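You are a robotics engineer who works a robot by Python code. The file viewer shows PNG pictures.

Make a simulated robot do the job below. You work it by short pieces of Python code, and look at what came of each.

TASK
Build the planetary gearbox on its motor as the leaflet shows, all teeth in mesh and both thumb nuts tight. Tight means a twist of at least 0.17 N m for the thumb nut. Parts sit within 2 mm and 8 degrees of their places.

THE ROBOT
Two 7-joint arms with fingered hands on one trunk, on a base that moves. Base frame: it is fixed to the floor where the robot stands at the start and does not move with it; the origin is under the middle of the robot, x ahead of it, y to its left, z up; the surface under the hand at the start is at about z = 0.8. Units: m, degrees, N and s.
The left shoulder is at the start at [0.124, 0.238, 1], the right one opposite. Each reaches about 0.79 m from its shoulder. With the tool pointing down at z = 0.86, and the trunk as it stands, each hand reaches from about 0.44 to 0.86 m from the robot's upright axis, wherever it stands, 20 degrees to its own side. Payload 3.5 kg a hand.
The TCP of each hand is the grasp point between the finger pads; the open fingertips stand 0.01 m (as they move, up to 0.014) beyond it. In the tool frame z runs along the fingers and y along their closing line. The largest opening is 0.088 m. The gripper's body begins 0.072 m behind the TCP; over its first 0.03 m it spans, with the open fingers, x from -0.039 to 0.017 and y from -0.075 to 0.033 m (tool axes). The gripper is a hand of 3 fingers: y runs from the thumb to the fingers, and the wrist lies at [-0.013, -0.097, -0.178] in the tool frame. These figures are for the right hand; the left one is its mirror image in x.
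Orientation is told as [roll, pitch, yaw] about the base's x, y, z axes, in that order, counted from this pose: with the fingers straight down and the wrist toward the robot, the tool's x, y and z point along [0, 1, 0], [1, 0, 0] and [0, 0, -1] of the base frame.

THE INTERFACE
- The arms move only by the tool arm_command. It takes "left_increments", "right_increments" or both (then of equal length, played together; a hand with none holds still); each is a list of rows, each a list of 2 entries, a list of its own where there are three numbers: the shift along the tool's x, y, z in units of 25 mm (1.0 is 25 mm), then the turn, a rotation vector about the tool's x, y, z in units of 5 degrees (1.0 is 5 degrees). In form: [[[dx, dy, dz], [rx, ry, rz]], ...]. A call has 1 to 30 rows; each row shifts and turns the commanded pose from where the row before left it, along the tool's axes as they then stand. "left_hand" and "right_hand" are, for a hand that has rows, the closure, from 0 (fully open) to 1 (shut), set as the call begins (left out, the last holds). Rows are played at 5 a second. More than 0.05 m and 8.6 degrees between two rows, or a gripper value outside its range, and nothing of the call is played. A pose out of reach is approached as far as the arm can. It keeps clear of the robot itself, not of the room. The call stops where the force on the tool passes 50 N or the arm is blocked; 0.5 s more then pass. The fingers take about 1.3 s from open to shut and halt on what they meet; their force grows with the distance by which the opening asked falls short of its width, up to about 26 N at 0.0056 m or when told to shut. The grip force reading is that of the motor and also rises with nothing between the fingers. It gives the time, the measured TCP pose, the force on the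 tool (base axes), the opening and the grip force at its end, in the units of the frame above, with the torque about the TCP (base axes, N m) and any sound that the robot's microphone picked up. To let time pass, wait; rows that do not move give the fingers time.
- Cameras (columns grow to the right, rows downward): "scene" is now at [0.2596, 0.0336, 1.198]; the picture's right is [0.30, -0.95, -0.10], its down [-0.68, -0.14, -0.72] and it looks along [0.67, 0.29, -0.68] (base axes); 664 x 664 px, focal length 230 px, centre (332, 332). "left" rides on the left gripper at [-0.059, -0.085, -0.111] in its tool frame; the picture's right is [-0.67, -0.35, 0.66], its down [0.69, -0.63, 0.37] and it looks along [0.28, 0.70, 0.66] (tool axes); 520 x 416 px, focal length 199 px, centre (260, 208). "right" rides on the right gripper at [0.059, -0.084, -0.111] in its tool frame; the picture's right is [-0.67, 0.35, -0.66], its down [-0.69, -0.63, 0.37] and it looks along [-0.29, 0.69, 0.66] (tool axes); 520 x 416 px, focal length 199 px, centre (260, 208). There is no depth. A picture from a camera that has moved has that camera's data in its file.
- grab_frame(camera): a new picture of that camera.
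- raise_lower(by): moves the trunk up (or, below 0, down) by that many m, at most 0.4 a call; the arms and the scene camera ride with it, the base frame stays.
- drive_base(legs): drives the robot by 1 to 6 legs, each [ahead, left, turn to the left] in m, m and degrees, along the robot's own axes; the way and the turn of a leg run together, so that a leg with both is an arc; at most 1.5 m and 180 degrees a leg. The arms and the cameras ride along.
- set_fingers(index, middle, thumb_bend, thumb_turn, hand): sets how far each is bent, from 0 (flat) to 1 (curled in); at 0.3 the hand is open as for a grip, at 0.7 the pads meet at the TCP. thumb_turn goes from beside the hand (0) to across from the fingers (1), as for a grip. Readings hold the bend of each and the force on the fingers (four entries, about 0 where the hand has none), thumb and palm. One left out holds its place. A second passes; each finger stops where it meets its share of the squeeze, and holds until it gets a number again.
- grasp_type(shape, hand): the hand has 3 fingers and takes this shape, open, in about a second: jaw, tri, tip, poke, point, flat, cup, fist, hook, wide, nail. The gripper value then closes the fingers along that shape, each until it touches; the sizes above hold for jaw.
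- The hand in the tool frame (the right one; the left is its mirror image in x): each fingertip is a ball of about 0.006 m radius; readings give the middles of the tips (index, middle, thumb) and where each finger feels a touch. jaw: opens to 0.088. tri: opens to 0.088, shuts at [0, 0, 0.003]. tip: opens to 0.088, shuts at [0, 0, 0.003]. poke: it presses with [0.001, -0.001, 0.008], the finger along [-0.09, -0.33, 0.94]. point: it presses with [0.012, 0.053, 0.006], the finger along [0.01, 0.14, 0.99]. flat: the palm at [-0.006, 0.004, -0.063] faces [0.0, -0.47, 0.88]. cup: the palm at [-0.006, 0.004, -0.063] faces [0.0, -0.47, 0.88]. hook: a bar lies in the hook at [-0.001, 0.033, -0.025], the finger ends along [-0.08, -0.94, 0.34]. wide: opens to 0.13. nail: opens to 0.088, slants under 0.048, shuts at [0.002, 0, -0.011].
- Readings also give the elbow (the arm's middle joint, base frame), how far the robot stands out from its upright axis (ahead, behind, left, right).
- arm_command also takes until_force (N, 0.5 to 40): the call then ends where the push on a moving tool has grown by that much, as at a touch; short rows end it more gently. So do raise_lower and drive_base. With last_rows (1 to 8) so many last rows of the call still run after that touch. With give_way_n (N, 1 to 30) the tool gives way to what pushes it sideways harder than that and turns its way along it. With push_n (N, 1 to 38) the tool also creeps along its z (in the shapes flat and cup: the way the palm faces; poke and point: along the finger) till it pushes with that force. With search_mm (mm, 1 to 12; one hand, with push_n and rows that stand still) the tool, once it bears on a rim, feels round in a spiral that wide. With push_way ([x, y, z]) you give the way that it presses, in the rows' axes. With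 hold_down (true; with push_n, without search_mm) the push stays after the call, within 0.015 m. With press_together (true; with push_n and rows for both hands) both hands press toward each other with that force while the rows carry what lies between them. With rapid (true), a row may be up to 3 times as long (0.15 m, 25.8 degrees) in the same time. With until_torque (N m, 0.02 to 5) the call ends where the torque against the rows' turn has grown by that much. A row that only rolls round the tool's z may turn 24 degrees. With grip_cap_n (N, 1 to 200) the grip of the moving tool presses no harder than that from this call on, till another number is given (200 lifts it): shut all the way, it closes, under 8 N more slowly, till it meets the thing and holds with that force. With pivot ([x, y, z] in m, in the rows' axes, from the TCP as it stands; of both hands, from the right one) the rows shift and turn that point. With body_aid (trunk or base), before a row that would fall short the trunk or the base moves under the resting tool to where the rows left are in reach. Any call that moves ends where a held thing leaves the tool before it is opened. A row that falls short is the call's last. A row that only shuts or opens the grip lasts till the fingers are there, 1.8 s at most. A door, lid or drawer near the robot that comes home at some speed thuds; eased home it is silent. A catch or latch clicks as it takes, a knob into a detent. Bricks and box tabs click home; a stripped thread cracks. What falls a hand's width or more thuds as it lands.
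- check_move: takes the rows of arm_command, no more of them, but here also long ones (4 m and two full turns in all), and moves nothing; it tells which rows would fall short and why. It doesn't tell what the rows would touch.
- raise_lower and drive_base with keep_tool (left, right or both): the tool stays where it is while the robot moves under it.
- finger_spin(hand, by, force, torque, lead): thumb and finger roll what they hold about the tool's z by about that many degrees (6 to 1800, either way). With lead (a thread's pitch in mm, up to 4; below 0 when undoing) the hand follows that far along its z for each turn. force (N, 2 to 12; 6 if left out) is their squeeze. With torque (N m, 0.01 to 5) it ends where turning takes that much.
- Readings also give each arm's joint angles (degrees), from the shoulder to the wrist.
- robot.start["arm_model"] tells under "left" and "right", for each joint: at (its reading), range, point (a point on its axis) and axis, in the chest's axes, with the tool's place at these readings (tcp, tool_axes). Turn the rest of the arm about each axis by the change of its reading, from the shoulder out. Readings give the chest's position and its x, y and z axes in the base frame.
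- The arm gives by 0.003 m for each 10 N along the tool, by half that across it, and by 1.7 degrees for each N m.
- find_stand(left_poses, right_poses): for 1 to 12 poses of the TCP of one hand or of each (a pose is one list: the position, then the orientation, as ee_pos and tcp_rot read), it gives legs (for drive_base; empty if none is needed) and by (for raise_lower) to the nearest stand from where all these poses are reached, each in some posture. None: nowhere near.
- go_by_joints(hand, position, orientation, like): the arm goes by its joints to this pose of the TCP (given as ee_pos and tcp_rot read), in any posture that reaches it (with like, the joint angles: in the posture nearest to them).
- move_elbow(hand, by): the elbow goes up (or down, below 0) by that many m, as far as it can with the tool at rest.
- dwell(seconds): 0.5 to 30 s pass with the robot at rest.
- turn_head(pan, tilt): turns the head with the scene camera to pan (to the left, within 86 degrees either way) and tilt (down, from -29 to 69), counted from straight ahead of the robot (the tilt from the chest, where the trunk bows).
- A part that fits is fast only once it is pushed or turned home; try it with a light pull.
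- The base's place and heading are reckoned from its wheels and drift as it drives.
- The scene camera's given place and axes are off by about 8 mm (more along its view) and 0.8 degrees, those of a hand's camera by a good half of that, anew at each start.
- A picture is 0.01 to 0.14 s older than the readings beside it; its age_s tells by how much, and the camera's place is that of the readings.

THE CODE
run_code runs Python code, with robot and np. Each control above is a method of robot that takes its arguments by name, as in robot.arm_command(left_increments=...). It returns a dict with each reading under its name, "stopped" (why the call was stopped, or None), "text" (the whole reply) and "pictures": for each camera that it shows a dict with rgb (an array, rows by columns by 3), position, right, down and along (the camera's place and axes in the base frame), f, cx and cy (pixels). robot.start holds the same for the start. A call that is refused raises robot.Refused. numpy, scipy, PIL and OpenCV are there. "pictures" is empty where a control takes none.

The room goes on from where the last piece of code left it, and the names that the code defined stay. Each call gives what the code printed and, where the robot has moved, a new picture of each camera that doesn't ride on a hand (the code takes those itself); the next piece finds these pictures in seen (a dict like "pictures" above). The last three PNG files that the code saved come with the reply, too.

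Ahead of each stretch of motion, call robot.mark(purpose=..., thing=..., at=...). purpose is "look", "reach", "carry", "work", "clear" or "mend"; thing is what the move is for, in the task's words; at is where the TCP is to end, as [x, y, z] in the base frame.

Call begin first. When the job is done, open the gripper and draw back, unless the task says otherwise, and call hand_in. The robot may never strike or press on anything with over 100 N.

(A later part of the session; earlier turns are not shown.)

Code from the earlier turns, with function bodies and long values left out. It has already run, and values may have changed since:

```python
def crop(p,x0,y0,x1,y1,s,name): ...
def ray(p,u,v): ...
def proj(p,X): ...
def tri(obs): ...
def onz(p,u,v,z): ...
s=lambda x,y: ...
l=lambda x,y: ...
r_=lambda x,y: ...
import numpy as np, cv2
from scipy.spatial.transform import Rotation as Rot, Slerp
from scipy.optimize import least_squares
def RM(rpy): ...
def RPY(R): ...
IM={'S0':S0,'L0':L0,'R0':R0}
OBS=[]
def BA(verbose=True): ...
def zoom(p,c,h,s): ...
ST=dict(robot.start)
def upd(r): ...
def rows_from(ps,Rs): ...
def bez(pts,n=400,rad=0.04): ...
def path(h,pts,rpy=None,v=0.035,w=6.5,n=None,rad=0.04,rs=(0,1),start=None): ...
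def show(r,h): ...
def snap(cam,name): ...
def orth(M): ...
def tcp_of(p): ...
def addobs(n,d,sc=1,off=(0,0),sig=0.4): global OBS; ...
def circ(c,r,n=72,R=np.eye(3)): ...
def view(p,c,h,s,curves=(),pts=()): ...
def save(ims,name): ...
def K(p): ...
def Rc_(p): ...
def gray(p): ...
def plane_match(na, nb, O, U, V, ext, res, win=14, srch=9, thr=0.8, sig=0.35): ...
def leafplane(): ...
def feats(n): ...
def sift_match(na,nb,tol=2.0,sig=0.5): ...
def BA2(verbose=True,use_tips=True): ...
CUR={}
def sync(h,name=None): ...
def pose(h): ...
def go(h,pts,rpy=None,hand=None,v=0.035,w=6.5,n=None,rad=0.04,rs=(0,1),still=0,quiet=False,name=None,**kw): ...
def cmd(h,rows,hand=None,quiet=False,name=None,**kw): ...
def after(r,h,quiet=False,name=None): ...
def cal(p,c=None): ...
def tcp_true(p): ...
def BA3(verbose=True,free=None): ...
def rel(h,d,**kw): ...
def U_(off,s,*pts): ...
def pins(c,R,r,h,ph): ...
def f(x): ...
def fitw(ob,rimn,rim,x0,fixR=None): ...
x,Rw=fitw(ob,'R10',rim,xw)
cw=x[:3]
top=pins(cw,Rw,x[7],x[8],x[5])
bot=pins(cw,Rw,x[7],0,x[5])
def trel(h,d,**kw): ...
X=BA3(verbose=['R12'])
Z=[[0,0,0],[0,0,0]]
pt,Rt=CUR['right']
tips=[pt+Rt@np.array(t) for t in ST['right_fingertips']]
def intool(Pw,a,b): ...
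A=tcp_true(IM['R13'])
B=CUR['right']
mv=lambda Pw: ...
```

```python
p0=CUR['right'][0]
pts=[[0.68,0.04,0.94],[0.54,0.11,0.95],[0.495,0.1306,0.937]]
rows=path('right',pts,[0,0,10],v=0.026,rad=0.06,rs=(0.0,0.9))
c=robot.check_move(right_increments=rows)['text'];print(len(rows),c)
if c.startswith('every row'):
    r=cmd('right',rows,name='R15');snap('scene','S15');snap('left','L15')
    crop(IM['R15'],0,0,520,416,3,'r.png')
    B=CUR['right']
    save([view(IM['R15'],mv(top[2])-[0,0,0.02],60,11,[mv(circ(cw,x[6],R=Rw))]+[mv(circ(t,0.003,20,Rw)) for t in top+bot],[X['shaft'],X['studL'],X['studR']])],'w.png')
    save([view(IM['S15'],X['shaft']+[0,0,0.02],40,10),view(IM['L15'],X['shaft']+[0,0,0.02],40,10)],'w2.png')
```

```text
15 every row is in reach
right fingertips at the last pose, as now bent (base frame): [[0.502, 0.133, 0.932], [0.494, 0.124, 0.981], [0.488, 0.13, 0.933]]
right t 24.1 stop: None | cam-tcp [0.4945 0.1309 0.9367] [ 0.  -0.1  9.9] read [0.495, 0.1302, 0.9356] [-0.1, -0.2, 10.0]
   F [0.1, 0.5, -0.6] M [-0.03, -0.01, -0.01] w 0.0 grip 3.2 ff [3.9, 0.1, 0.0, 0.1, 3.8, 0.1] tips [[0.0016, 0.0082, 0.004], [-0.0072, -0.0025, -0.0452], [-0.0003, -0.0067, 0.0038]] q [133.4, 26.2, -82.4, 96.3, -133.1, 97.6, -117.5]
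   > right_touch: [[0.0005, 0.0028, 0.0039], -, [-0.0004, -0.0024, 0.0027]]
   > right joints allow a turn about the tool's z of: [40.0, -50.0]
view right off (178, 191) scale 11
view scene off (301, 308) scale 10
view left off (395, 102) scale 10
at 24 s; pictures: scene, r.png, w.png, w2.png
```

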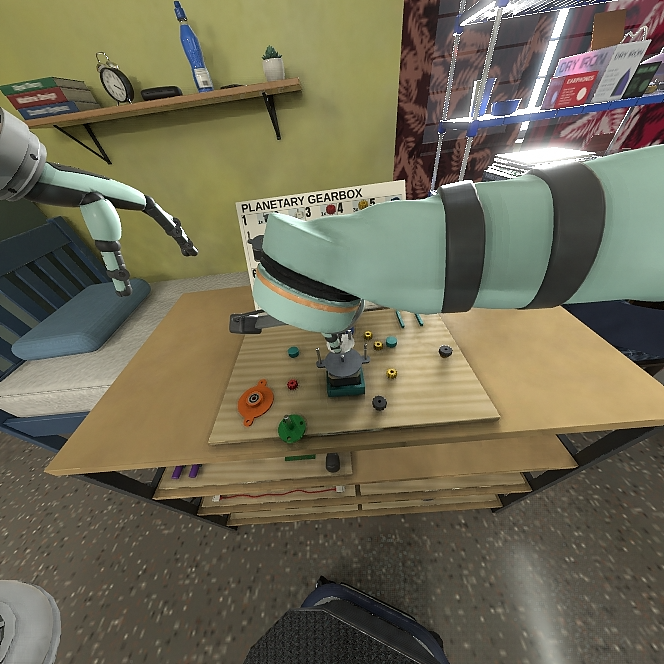

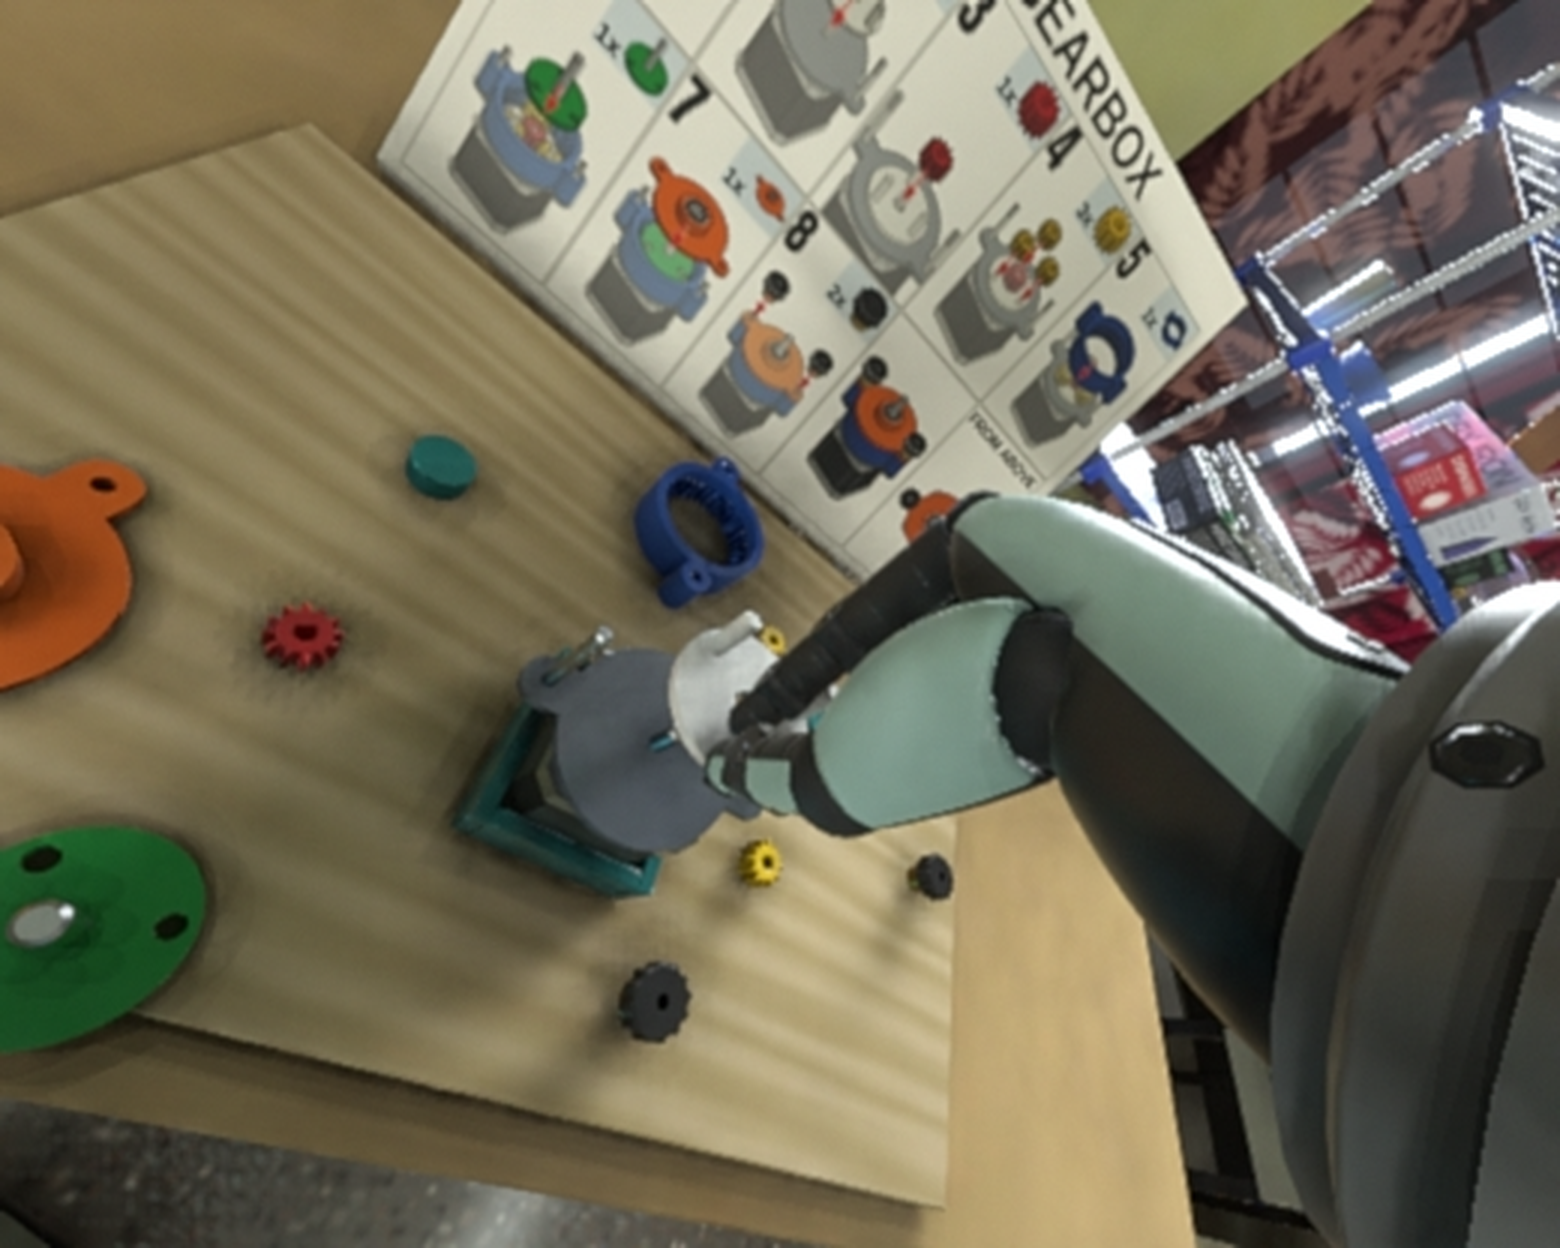

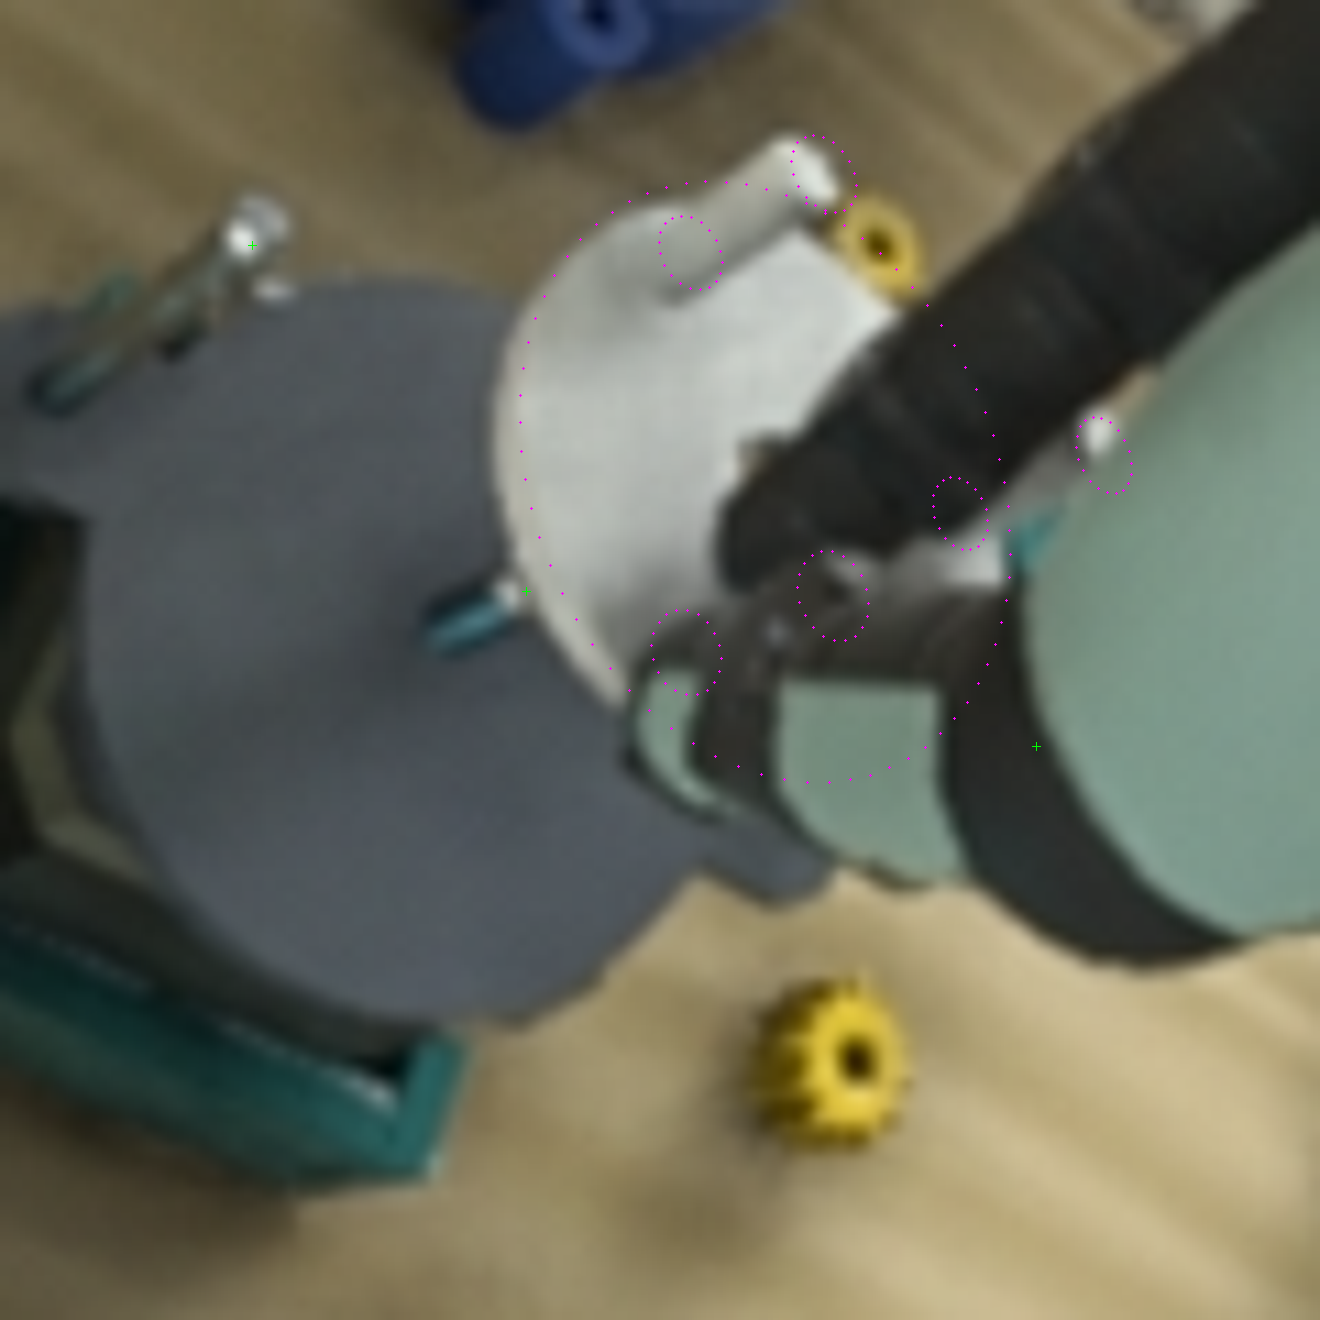

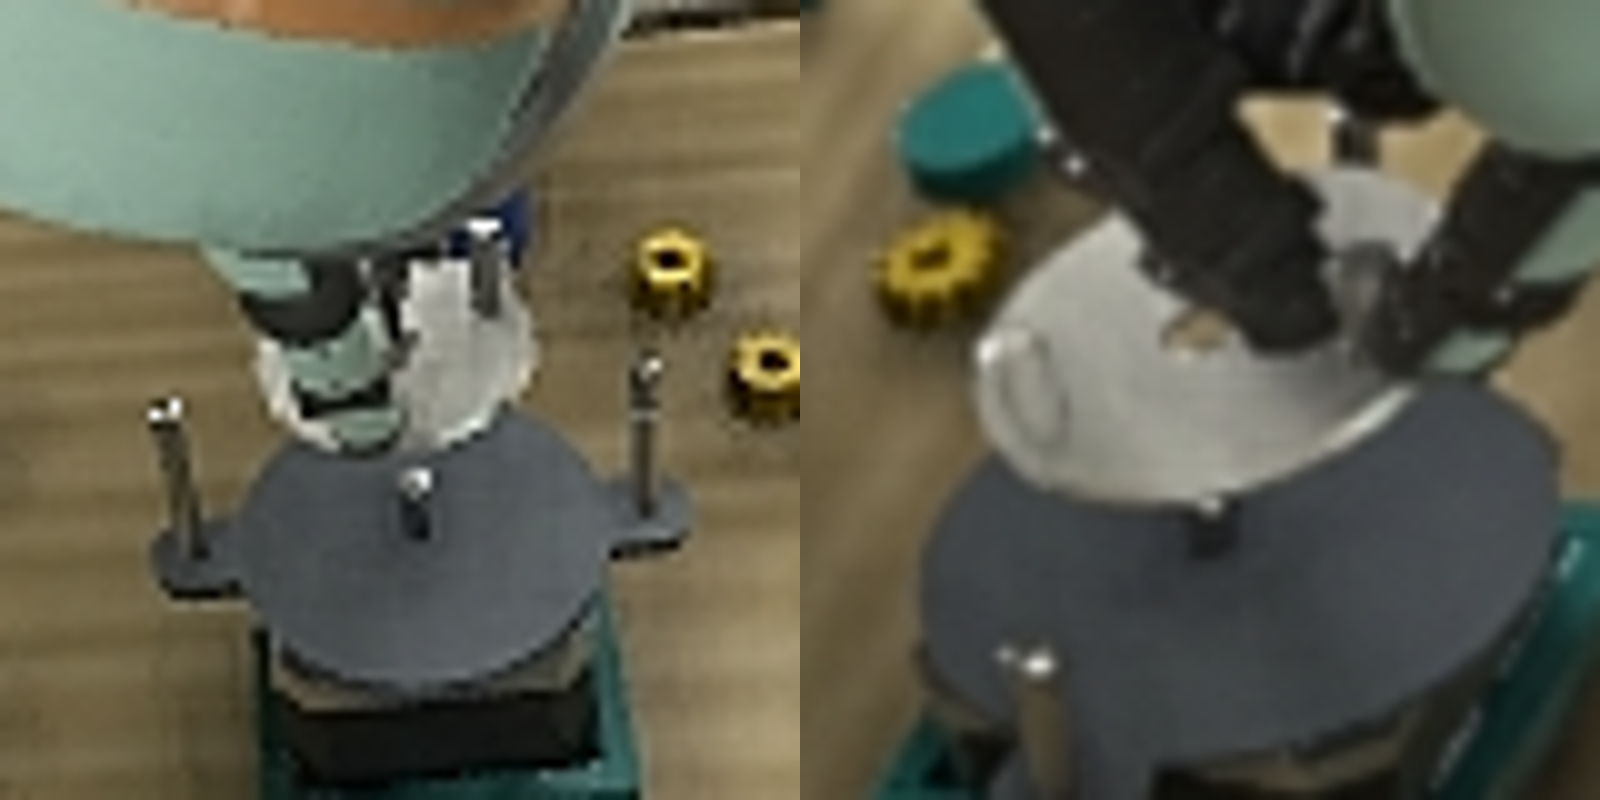

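```python
addobs('R15',{'sun':(305,631),'tealL':(443,461),'lugN':(699,577),'lugF':(724,467),'nut2':(662,1001),'covF':(103,484),'gh3':(41,859),'gh1':(171,926)},3,sig=0.5)
addobs('R15',{'yA':(879,244),'yC':(856,1060)},11,(178,191),0.3)
def carry_obs(na,nb,names,win=5,thr=0.9):
    # follow named points between two pictures of nearly the same view
    ga,gb=gray(IM[na]),gray(IM[nb]);c=0
    for o in list(OBS):
        if o[0]!=na or o[1] not in names or o[1] not in X: continue
        g=o[2]+proj(cal(IM[nb]),X[o[1]])-proj(cal(IM[na]),X[o[1]])
        p1,s_,e=cv2.calcOpticalFlowPyrLK(ga.astype(np.uint8),gb.astype(np.uint8),np.float32([[o[2]-.5]]),np.float32([[g-.5]]),winSize=(2*win+3,)*2,maxLevel=0,flags=cv2.OPTFLOW_USE_INITIAL_FLOW)
        u=p1[0,0]+.5
        if not s_[0,0] or np.linalg.norm(u-g)>3: continue
        a=cv2.getRectSubPix(ga,(2*win+1,)*2,tuple(map(float,o[2]-.5)));b=cv2.getRectSubPix(gb,(2*win+1,)*2,tuple(map(float,u-.5)))
        if np.corrcoef(a.ravel(),b.ravel())[0,1]<thr: continue
        addobs(nb,{o[1]:u},sig=o[3]);c+=1
    return c
FIX=['sun','yA','yB','yC','nut2','lugN','lugF','tealL','tealR','cover','covF','covN','gshaft','gh1','gh2','gh3','jigNL','jigNR','leafBL','leafBR','leafTR','rod1a','rod1b','studL','studR']
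print(carry_obs('S0','S15',FIX),carry_obs('L0','L15',FIX))
O,U,V,ext=leafplane()
for a in ('S0','L0','R0'): print(plane_match(a,'R15',O,U,V,ext,0.001),sift_match(a,'R15'))
print(sift_match('R11','R15'),sift_match('R1','R15'),sift_match('S15','R15'),sift_match('L15','R15'))
X=BA3(verbose=['R15','S15','L15'])
for k in ('shaft','studL','studR','yA','yB','yC','sun','nut2','lugN','lugF'): print(k,X[k])
from scipy.ndimage import map_coordinates
def edges(p,C,rng=2.5,thr=6,pol=None):
    q=cal(p);uv=proj(q,C);t=np.gradient(uv,axis=0);nv=np.stack([t[:,1],-t[:,0]],1);nv/=np.linalg.norm(nv,axis=1)[:,None]
    cen=uv.mean(0);nv*=np.sign(((uv-cen)*nv).sum(1).mean())
    ss=np.arange(-rng-0.5,rng+0.51,0.1);P_=uv[:,None]+ss[None,:,None]*nv[:,None]
    I=np.stack([map_coordinates(cv2.GaussianBlur(p['rgb'][...,k].astype(np.float32),(0,0),0.5),[P_[...,1]-.5,P_[...,0]-.5],order=3,mode='nearest') for k in range(3)],-1)
    D=I[:,10:]-I[:,:-10];g=np.linalg.norm(D,axis=2)/1.732
    if pol is not None: g=D@np.array(pol,float)
    j=g.argmax(1);ok=(g.max(1)>thr)&(j>0)&(j<g.shape[1]-1)
    return uv+ss[j+5][:,None]*nv,nv,ok
def fit_edges(model,x0,items,prior=None,its=3,rng=2.5,extra=None,xs=0.001):
    x=np.array(x0,float)
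    for it in range(its):
        E=[]
        for n,key,mask,pol in items:
            e,nv,ok=edges(IM[n],model(x,key),rng if it==0 else 1.5,pol=pol)
            if mask is not None: ok&=mask
            E.append((cal(IM[n]),key,e,nv,ok))
        def f(x):
            res=[((proj(q,model(x,key))-e)*nv).sum(1)[ok]/0.3 for q,key,e,nv,ok in E]
            res=[a/(1+(a/1.0)**2)**0.35 for a in res]
            return np.concatenate(res+([prior(x)] if prior else []))
        so=least_squares(f,x,x_scale=xs);x=so.x
    for (q,key,e,nv,ok),itx in zip(E,items):
        a=((proj(q,model(x,key))-e)*nv).sum(1)[ok];print('  ',itx[0],key,'n',ok.sum(),'med',np.round(np.median(a),2) if len(a) else None,'mad',np.round(np.median(abs(a)),2) if len(a) else None)
    return x
ang=np.arange(72)*5
def am(*rs):
    m=np.zeros(72,bool)
    for a,b in rs: m|=((ang-a)%360)<=((b-a)%360)
    return m
mot=lambda x,key:circ(x[:3],x[3])
xm=fit_edges(mot,[0.513,0.1337,0.873,0.034],[('S0',0,am((-50,95),(130,275)),None),('L0',0,am((-50,95),(130,275)),None),('R0',0,am((-50,95),(130,275)),None),('R15',0,am((55,95),(130,275)),None)],rng=3)
print(xm)
save([view(IM[n],xm[:3],50,8,[circ(xm[:3],xm[3])],[xm[:3],xm[:3]+[0,0,0.013]]) for n in ('R15','L0')],'w.png')
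save([view(IM[n],xm[:3],40,10,[circ(xm[:3],xm[3])],[xm[:3],xm[:3]+[0,0,0.013]]) for n in ('S0','R0')],'w2.png')
```

```text
9 22
93 81
81 181
63 187
22 11 20 180
scene [ 1.7 -1.8  4. ] [ 0.24 -0.76 -0.35] sd [1.1 1.2 1.4] [0.12 0.11 0.16]
left [-2.1 -0.3 -1.1] [ 0.44  0.33 -0.23] sd [1.3 1.2 1.5] [0.13 0.13 0.16]
right [ 3.9 -0.1  3.3] [ 0.02 -0.22  0.35] sd [0.7 0.5 1.2] [0.12 0.12 0.15]
dz -0.0001 named rms 0.3581531235872164 pairs 4383 0.2338736910738585 tips [ 0.1 -0.2  0.4  0.1  0.2 -0.3  0.4  0.7  0.5 -0.  -0.3 -0.6 -0.4  0.8  0.7  0.1 -0.7 -0.5]
  L15 [-0.1  0.1  0.1] [-0.07  0.02 -0.02] [0.4433 0.3323 1.08  ]
  R15 [ 0.5 -0.7 -1. ] [ 0.12 -0.04 -0.  ] [0.495  0.1305 0.9357]
  S15 [-0.1  0.1  0.1] [0.01 0.   0.01] 
shaft [0.513  0.1339 0.887 ]
studL [0.4983 0.1721 0.9104]
studR [0.5282 0.0953 0.9093]
yA [0.6399 0.1154 0.825 ]
yB [0.6135 0.0873 0.8241]
yC [0.5468 0.0487 0.8251]
sun [0.474  0.2298 0.8251]
nut2 [0.4742 0.0597 0.8316]
lugN [0.6123 0.1679 0.837 ]
lugF [0.686  0.2047 0.8357]
   S0 0 n 58 med -0.0 mad 0.15
   L0 0 n 58 med 0.0 mad 0.11
   R0 0 n 53 med -0.09 mad 0.11
   R15 0 n 35 med 0.1 mad 0.2
[0.5133 0.1336 0.8729 0.0339]
view right off (169, 198) scale 8
view left off (386, 106) scale 8
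view scene off (303, 322) scale 10
view right off (43, 123) scale 10
at 24 s; pictures: w.png, w2.png
```

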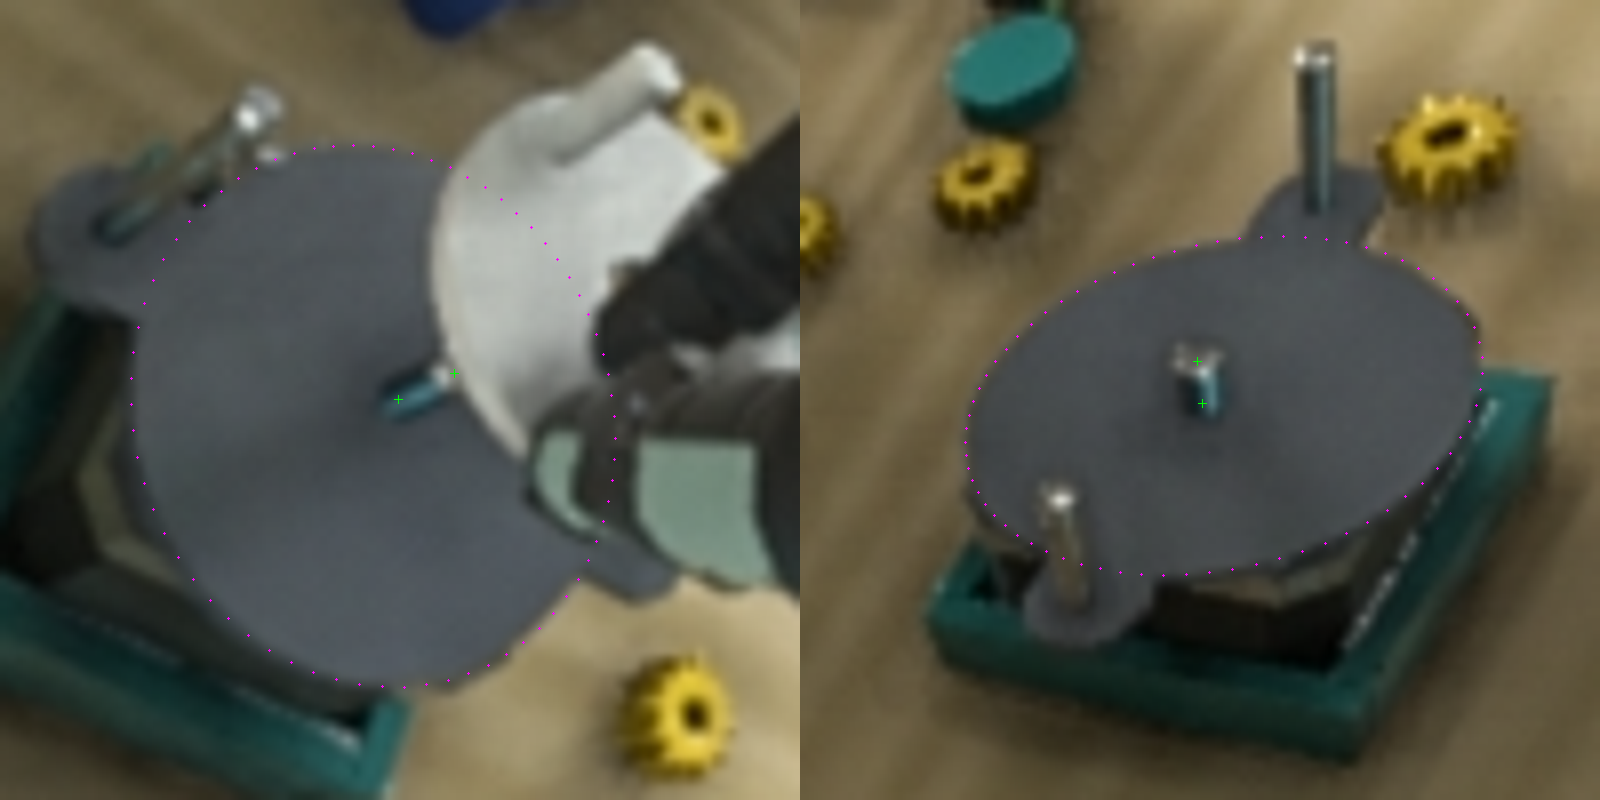

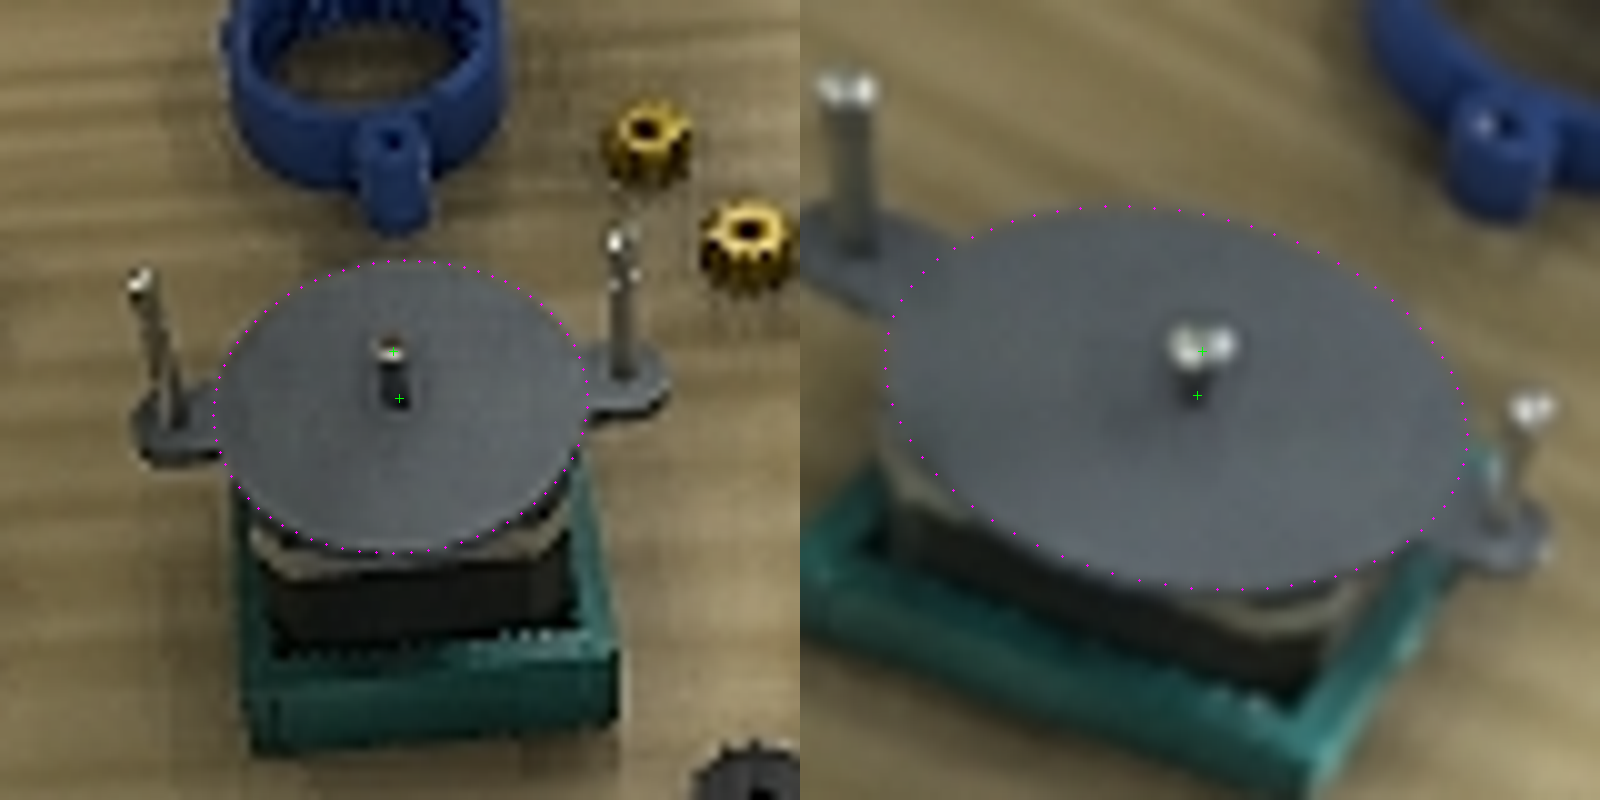

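```python
def sil(c,R,r,th,cam):
    C=circ(c,r,R=R);face=((C-c)*(cam-C)).sum(1)>0
    return C-face[:,None]*R[:,2]*th
def wmodel(x,n):
    R=Rot.from_rotvec([x[3],x[4],0]).as_matrix();return sil(x[:3],R,0.0233,0.003,cal(IM[n])['position'])
A=tcp_true(IM['R13']);B=tcp_true(IM['R15'])
c0=mv(cw);pC=mv(bot[2])-c0;ph0=np.arctan2(pC[1],pC[0])+4*np.pi/3
pin_obs=[('R15',1,U_((178,191),11,(808,172))[0],0.4),('L15',1,U_((395,102),10,(203,358))[0],0.6),('L15',0,U_((395,102),10,(397,330))[0],0.7),('S15',2,U_((301,308),10,(484,228))[0],0.6)]
def wprior(x):
    R=Rot.from_rotvec([x[3],x[4],0]).as_matrix();pp=[x[:3]]+pins(x[:3],R,0.018,0.0163,x[5])
    res=[(proj(cal(IM[n]),pp[k])-u)/sg for n,k,u,sg in pin_obs]
    g=B[0]+B[1]@np.array([-0.0003,0.0003,0.0035]);d=g-pp[3];d-=R[:,2]*(d@R[:,2])
    return np.concatenate(res+[d/0.001])
xh=fit_edges(wmodel,np.r_[c0-[0,0,0.001],0,0,ph0],[('R15','R15',am((85,165),(20,45)),None),('L15','L15',am((20,165),(240,275)),None),('S15','S15',am((-135,-50),(110,160)),None)],prior=wprior,xs=[.001]*3+[.05]*3,its=4)
print(xh,np.degrees(xh[3:]),np.round(wprior(xh),1),'rigid guess',c0)
Rh=Rot.from_rotvec([xh[3],xh[4],0]).as_matrix();tp=pins(xh[:3],Rh,0.018,0.0163,xh[5])
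save([view(IM[n],xh[:3],h,s_,[wmodel(xh,n),circ(xh[:3],0.0035,20,Rh)]+[circ(t,0.003,16,Rh) for t in tp],[xh[:3]]) for n,h,s_ in (('R15',40,10),('L15',40,10))],'w.png')
save([view(IM[n],xh[:3],h,s_,[wmodel(xh,n),circ(xh[:3],0.0035,20,Rh)]+[circ(t,0.003,16,Rh) for t in tp],[xh[:3]]) for n,h,s_ in (('S15',30,20),)],'w2.png')
```

```text
R15 R15 n 21 med 0.08 mad 0.12
   L15 L15 n 36 med 0.18 mad 0.2
   S15 S15 n 27 med 0.12 mad 0.18
[ 0.5114  0.1332  0.9238 -0.0704  0.0807  1.2318] [-4.0347  4.6234 70.5743] [-0.7  0.6  0.8 -2.5  1.3 -1.1  0.1  0.   1.1 -0.2 -0.1] rigid guess [0.5133 0.1336 0.9228]
view right off (209, 195) scale 10
view left off (396, 94) scale 10
view scene off (311, 312) scale 20
at 24 s; pictures: w.png, w2.png
```

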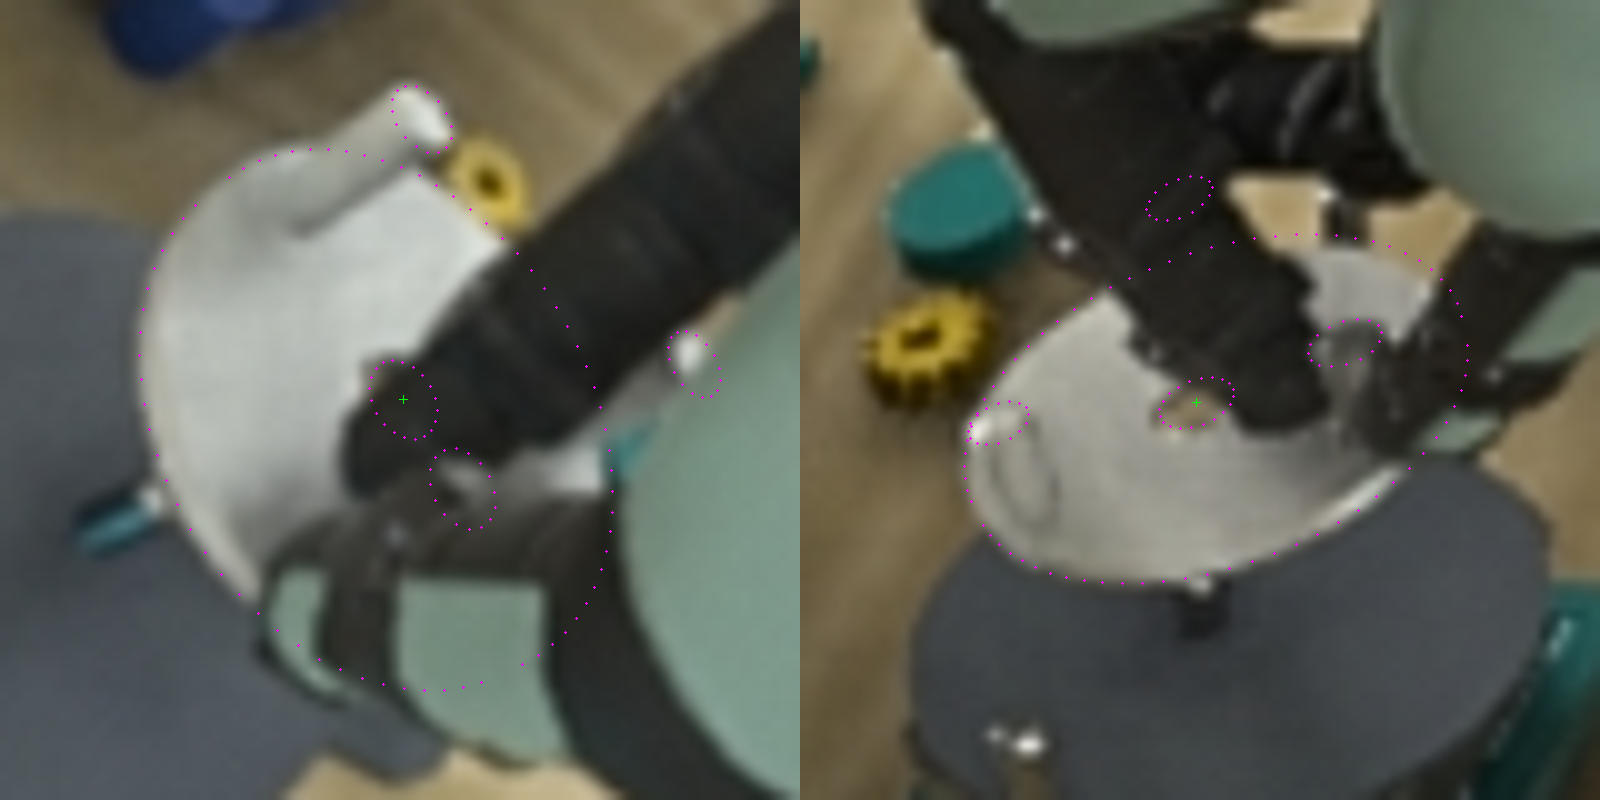

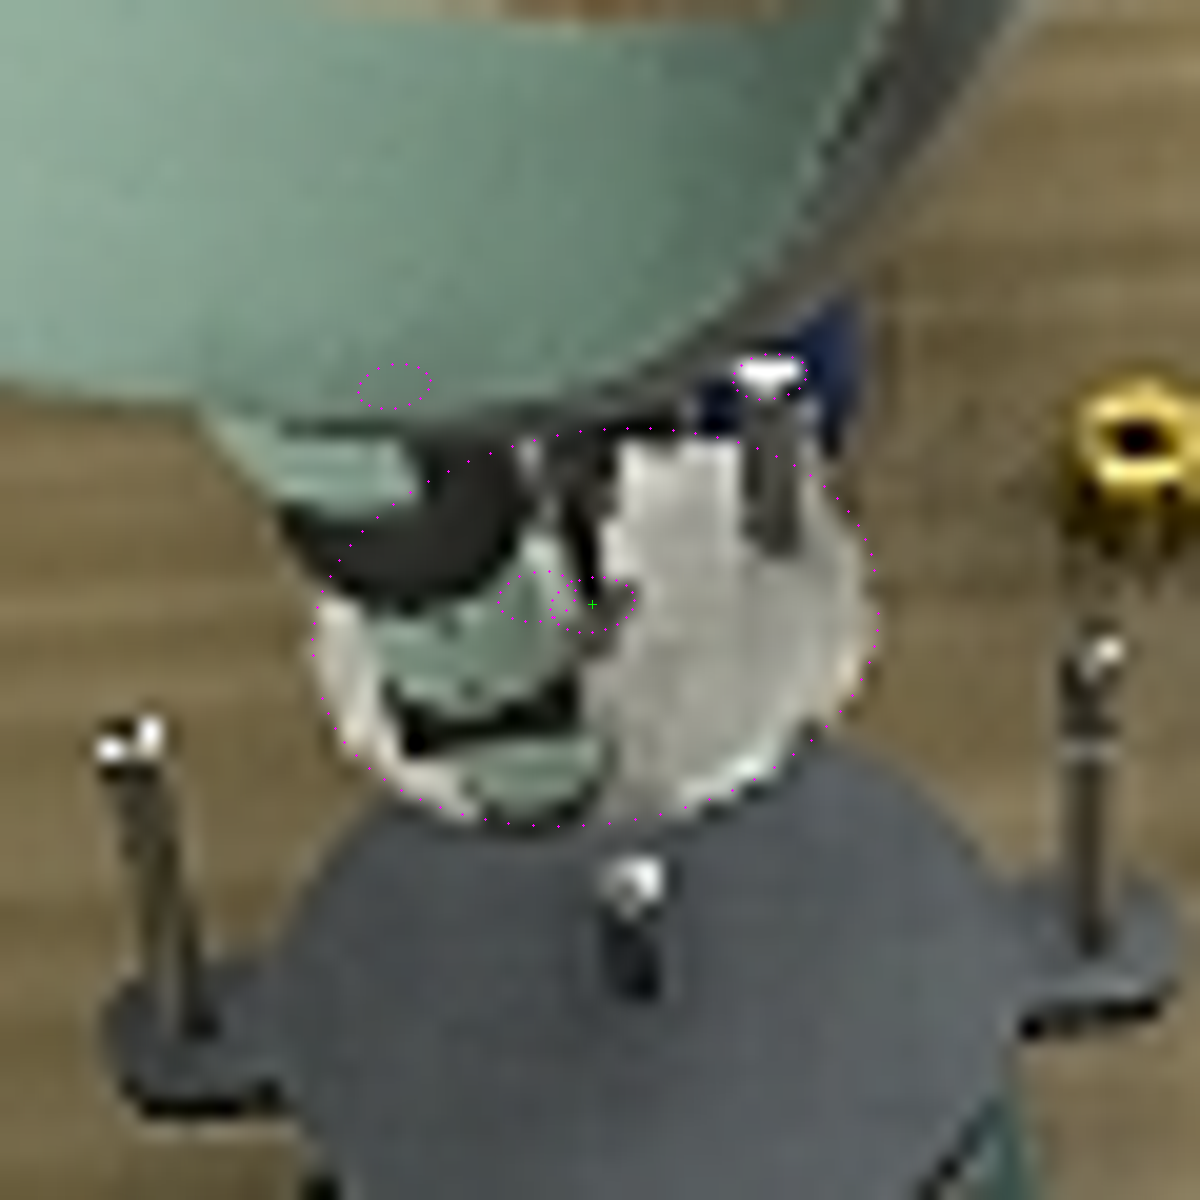

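```python
def wprior(x):
    R=Rot.from_rotvec([x[3],x[4],0]).as_matrix();pp=[x[:3]]+pins(x[:3],R,0.018,0.0163,x[5])
    res=[(proj(cal(IM[n]),pp[k])-u)/sg for n,k,u,sg in pin_obs]
    g=B[0]+B[1]@np.array([-0.0003,0.0003,0.0035]);d=g-(pp[3]-R[:,2]*0.0068)
    return np.concatenate(res+[d/0.001])
POL=[-0.1,-0.2,-0.7]
xh=fit_edges(wmodel,np.r_[0.5125,0.1335,0.922,-0.03,0.07,xh[5]],[('R15','R15',am((85,165),(20,45)),POL),('L15','L15',am((0,165),(255,295)),POL),('S15','S15',am((-135,-40),(-5,10),(110,160)),POL)],prior=wprior,xs=[.001]*3+[.05]*3,its=4)
print(xh,np.degrees(xh[3:]),np.round(wprior(xh),1),'rigid guess',c0)
Rh=Rot.from_rotvec([xh[3],xh[4],0]).as_matrix();tp=pins(xh[:3],Rh,0.018,0.0163,xh[5])
save([view(IM[n],xh[:3],h,s_,[wmodel(xh,n),circ(xh[:3],0.0035,20,Rh)]+[circ(t,0.003,16,Rh) for t in tp],[xh[:3]]) for n,h,s_ in (('R15',30,18),('L15',30,18),('S15',18,30))],'w.png')
```

```text
R15 R15 n 20 med 0.07 mad 0.19
   L15 L15 n 39 med 0.2 mad 0.21
   S15 S15 n 35 med 0.29 mad 0.29
[ 0.5116  0.1334  0.9232 -0.0331  0.0863  1.2557] [-1.8961  4.9437 71.948 ] [-0.4  1.2  1.2 -2.7  0.8 -0.5  0.5  0.5  0.5  0.2 -2.2] rigid guess [0.5133 0.1336 0.9228]
view right off (219, 205) scale 18
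view left off (405, 105) scale 18
view scene off (323, 324) scale 30
at 24 s; pictures: none, as the robot has not moved
```

View /workdir/runs/start0/w.png

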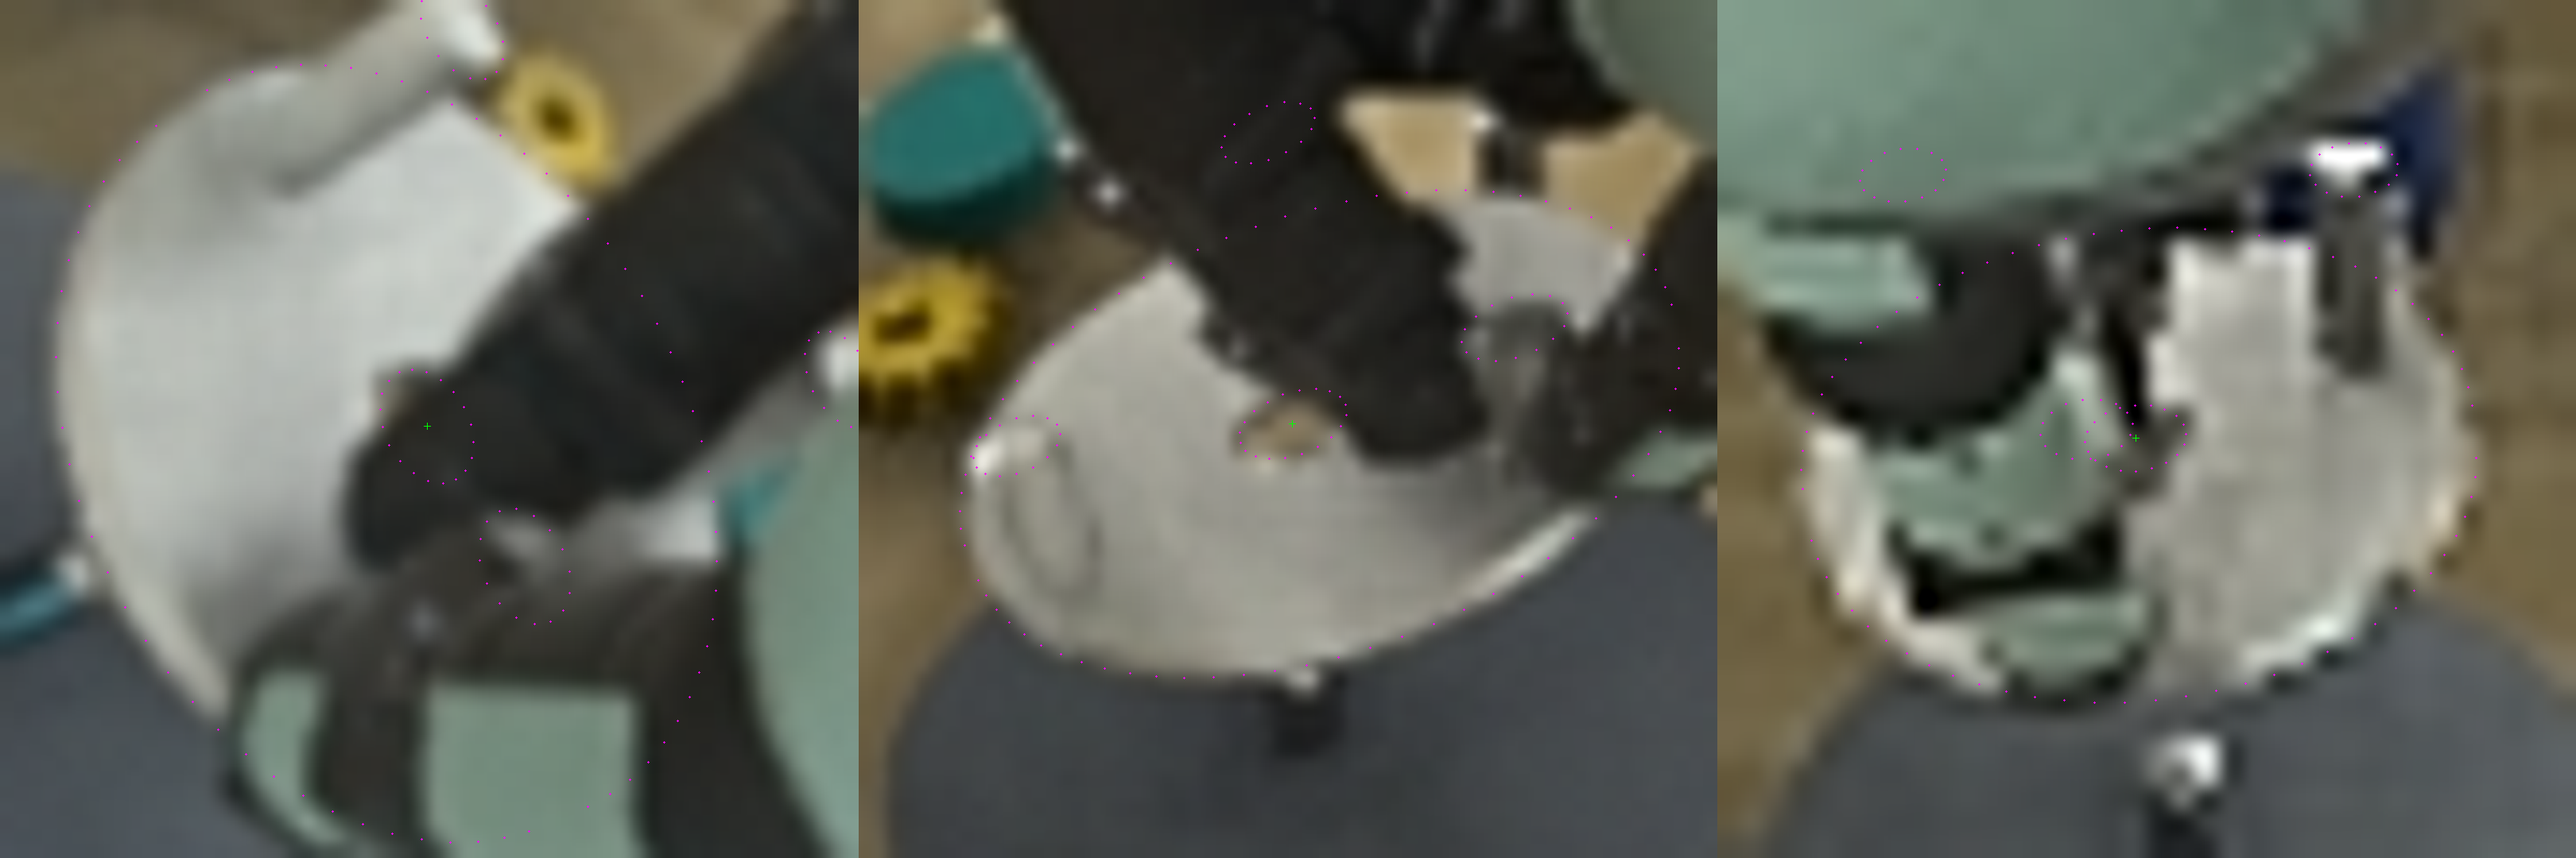

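```python
r=rel('right',[0.0017,0.0002,-0.030],v=0.011,name='R16');snap('scene','S16');snap('left','L16')
print(carry_obs('S0','S16',FIX),carry_obs('L0','L16',FIX),sift_match('R15','R16'),sift_match('L16','R16'),sift_match('R0','R16'))
X=BA3(verbose=['R16','S16','L16'])
A=tcp_true(IM['R15']);B=tcp_true(IM['R16']);c1=mv(xh[:3]);print(c1)
xg=np.r_[c1,xh[3:]];tp=pins(c1,Rh,0.018,0.0163,xh[5])
save([view(IM[n],c1,h,s_,[wmodel(xg,n),circ(c1,0.0035,20,Rh),circ(xm[:3],xm[3])]+[circ(t,0.003,16,Rh) for t in tp],[xm[:3]+[0,0,0.0135]]) for n,h,s_ in (('R16',48,11),('L16',33,16),('S16',24,22))],'w.png')
```

```text
right t 25.2 stop: None | cam-tcp [0.4956 0.1305 0.9059] [-0.1 -0.1  9.8] read [0.4964, 0.1305, 0.906] [-0.1, -0.1, 10.0]
   F [-0.8, 0.2, 0.5] M [0.0, -0.01, 0.02] w 0.0 grip 2.6 ff [4.0, 0.0, 0.0, 0.0, 3.8, 0.1] tips [[0.0016, 0.0082, 0.004], [-0.0072, -0.0025, -0.0452], [-0.0003, -0.0067, 0.0038]] q [130.8, 25.0, -84.4, 97.4, -135.6, 95.7, -114.3]
   > right_touch: [[0.0003, 0.0028, 0.0043], -, [-0.0008, -0.0035, 0.0031]]
   > right joints allow a turn about the tool's z of: [40.0, -50.0]
9 21 711 134 177
scene [ 1.9 -1.7  3.6] [ 0.23 -0.78 -0.39] sd [1.1 1.1 1.4] [0.11 0.11 0.14]
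left [-2.   0.3 -1.2] [ 0.49  0.35 -0.28] sd [1.2 1.1 1.4] [0.12 0.12 0.15]
right [4.  0.1 3.4] [ 0.07 -0.25  0.33] sd [0.7 0.5 1.2] [0.11 0.11 0.14]
dz -0.0002 named rms 0.35338344802164434 pairs 5405 0.2223062105100123 tips [ 0.1 -0.3  0.5  0.1  0.1 -0.3  0.4  0.7  0.4  0.  -0.3 -0.6 -0.4  0.9  0.7  0.1 -0.7 -0.5]
  L16 [-0.3  0.2 -0.1] [-0.09 -0.02 -0.05] [0.4433 0.3324 1.0798]
  R16 [ 0.7  0.2 -0.1] [0.14 0.01 0.06] [0.4964 0.1311 0.9056]
  S16 [-0.  -0.   0.1] [ 0.   -0.01  0.01] 
[0.5132 0.1341 0.8931]
view right off (201, 186) scale 11
view left off (402, 115) scale 16
view scene off (318, 330) scale 22
at 25 s; pictures: scene
```

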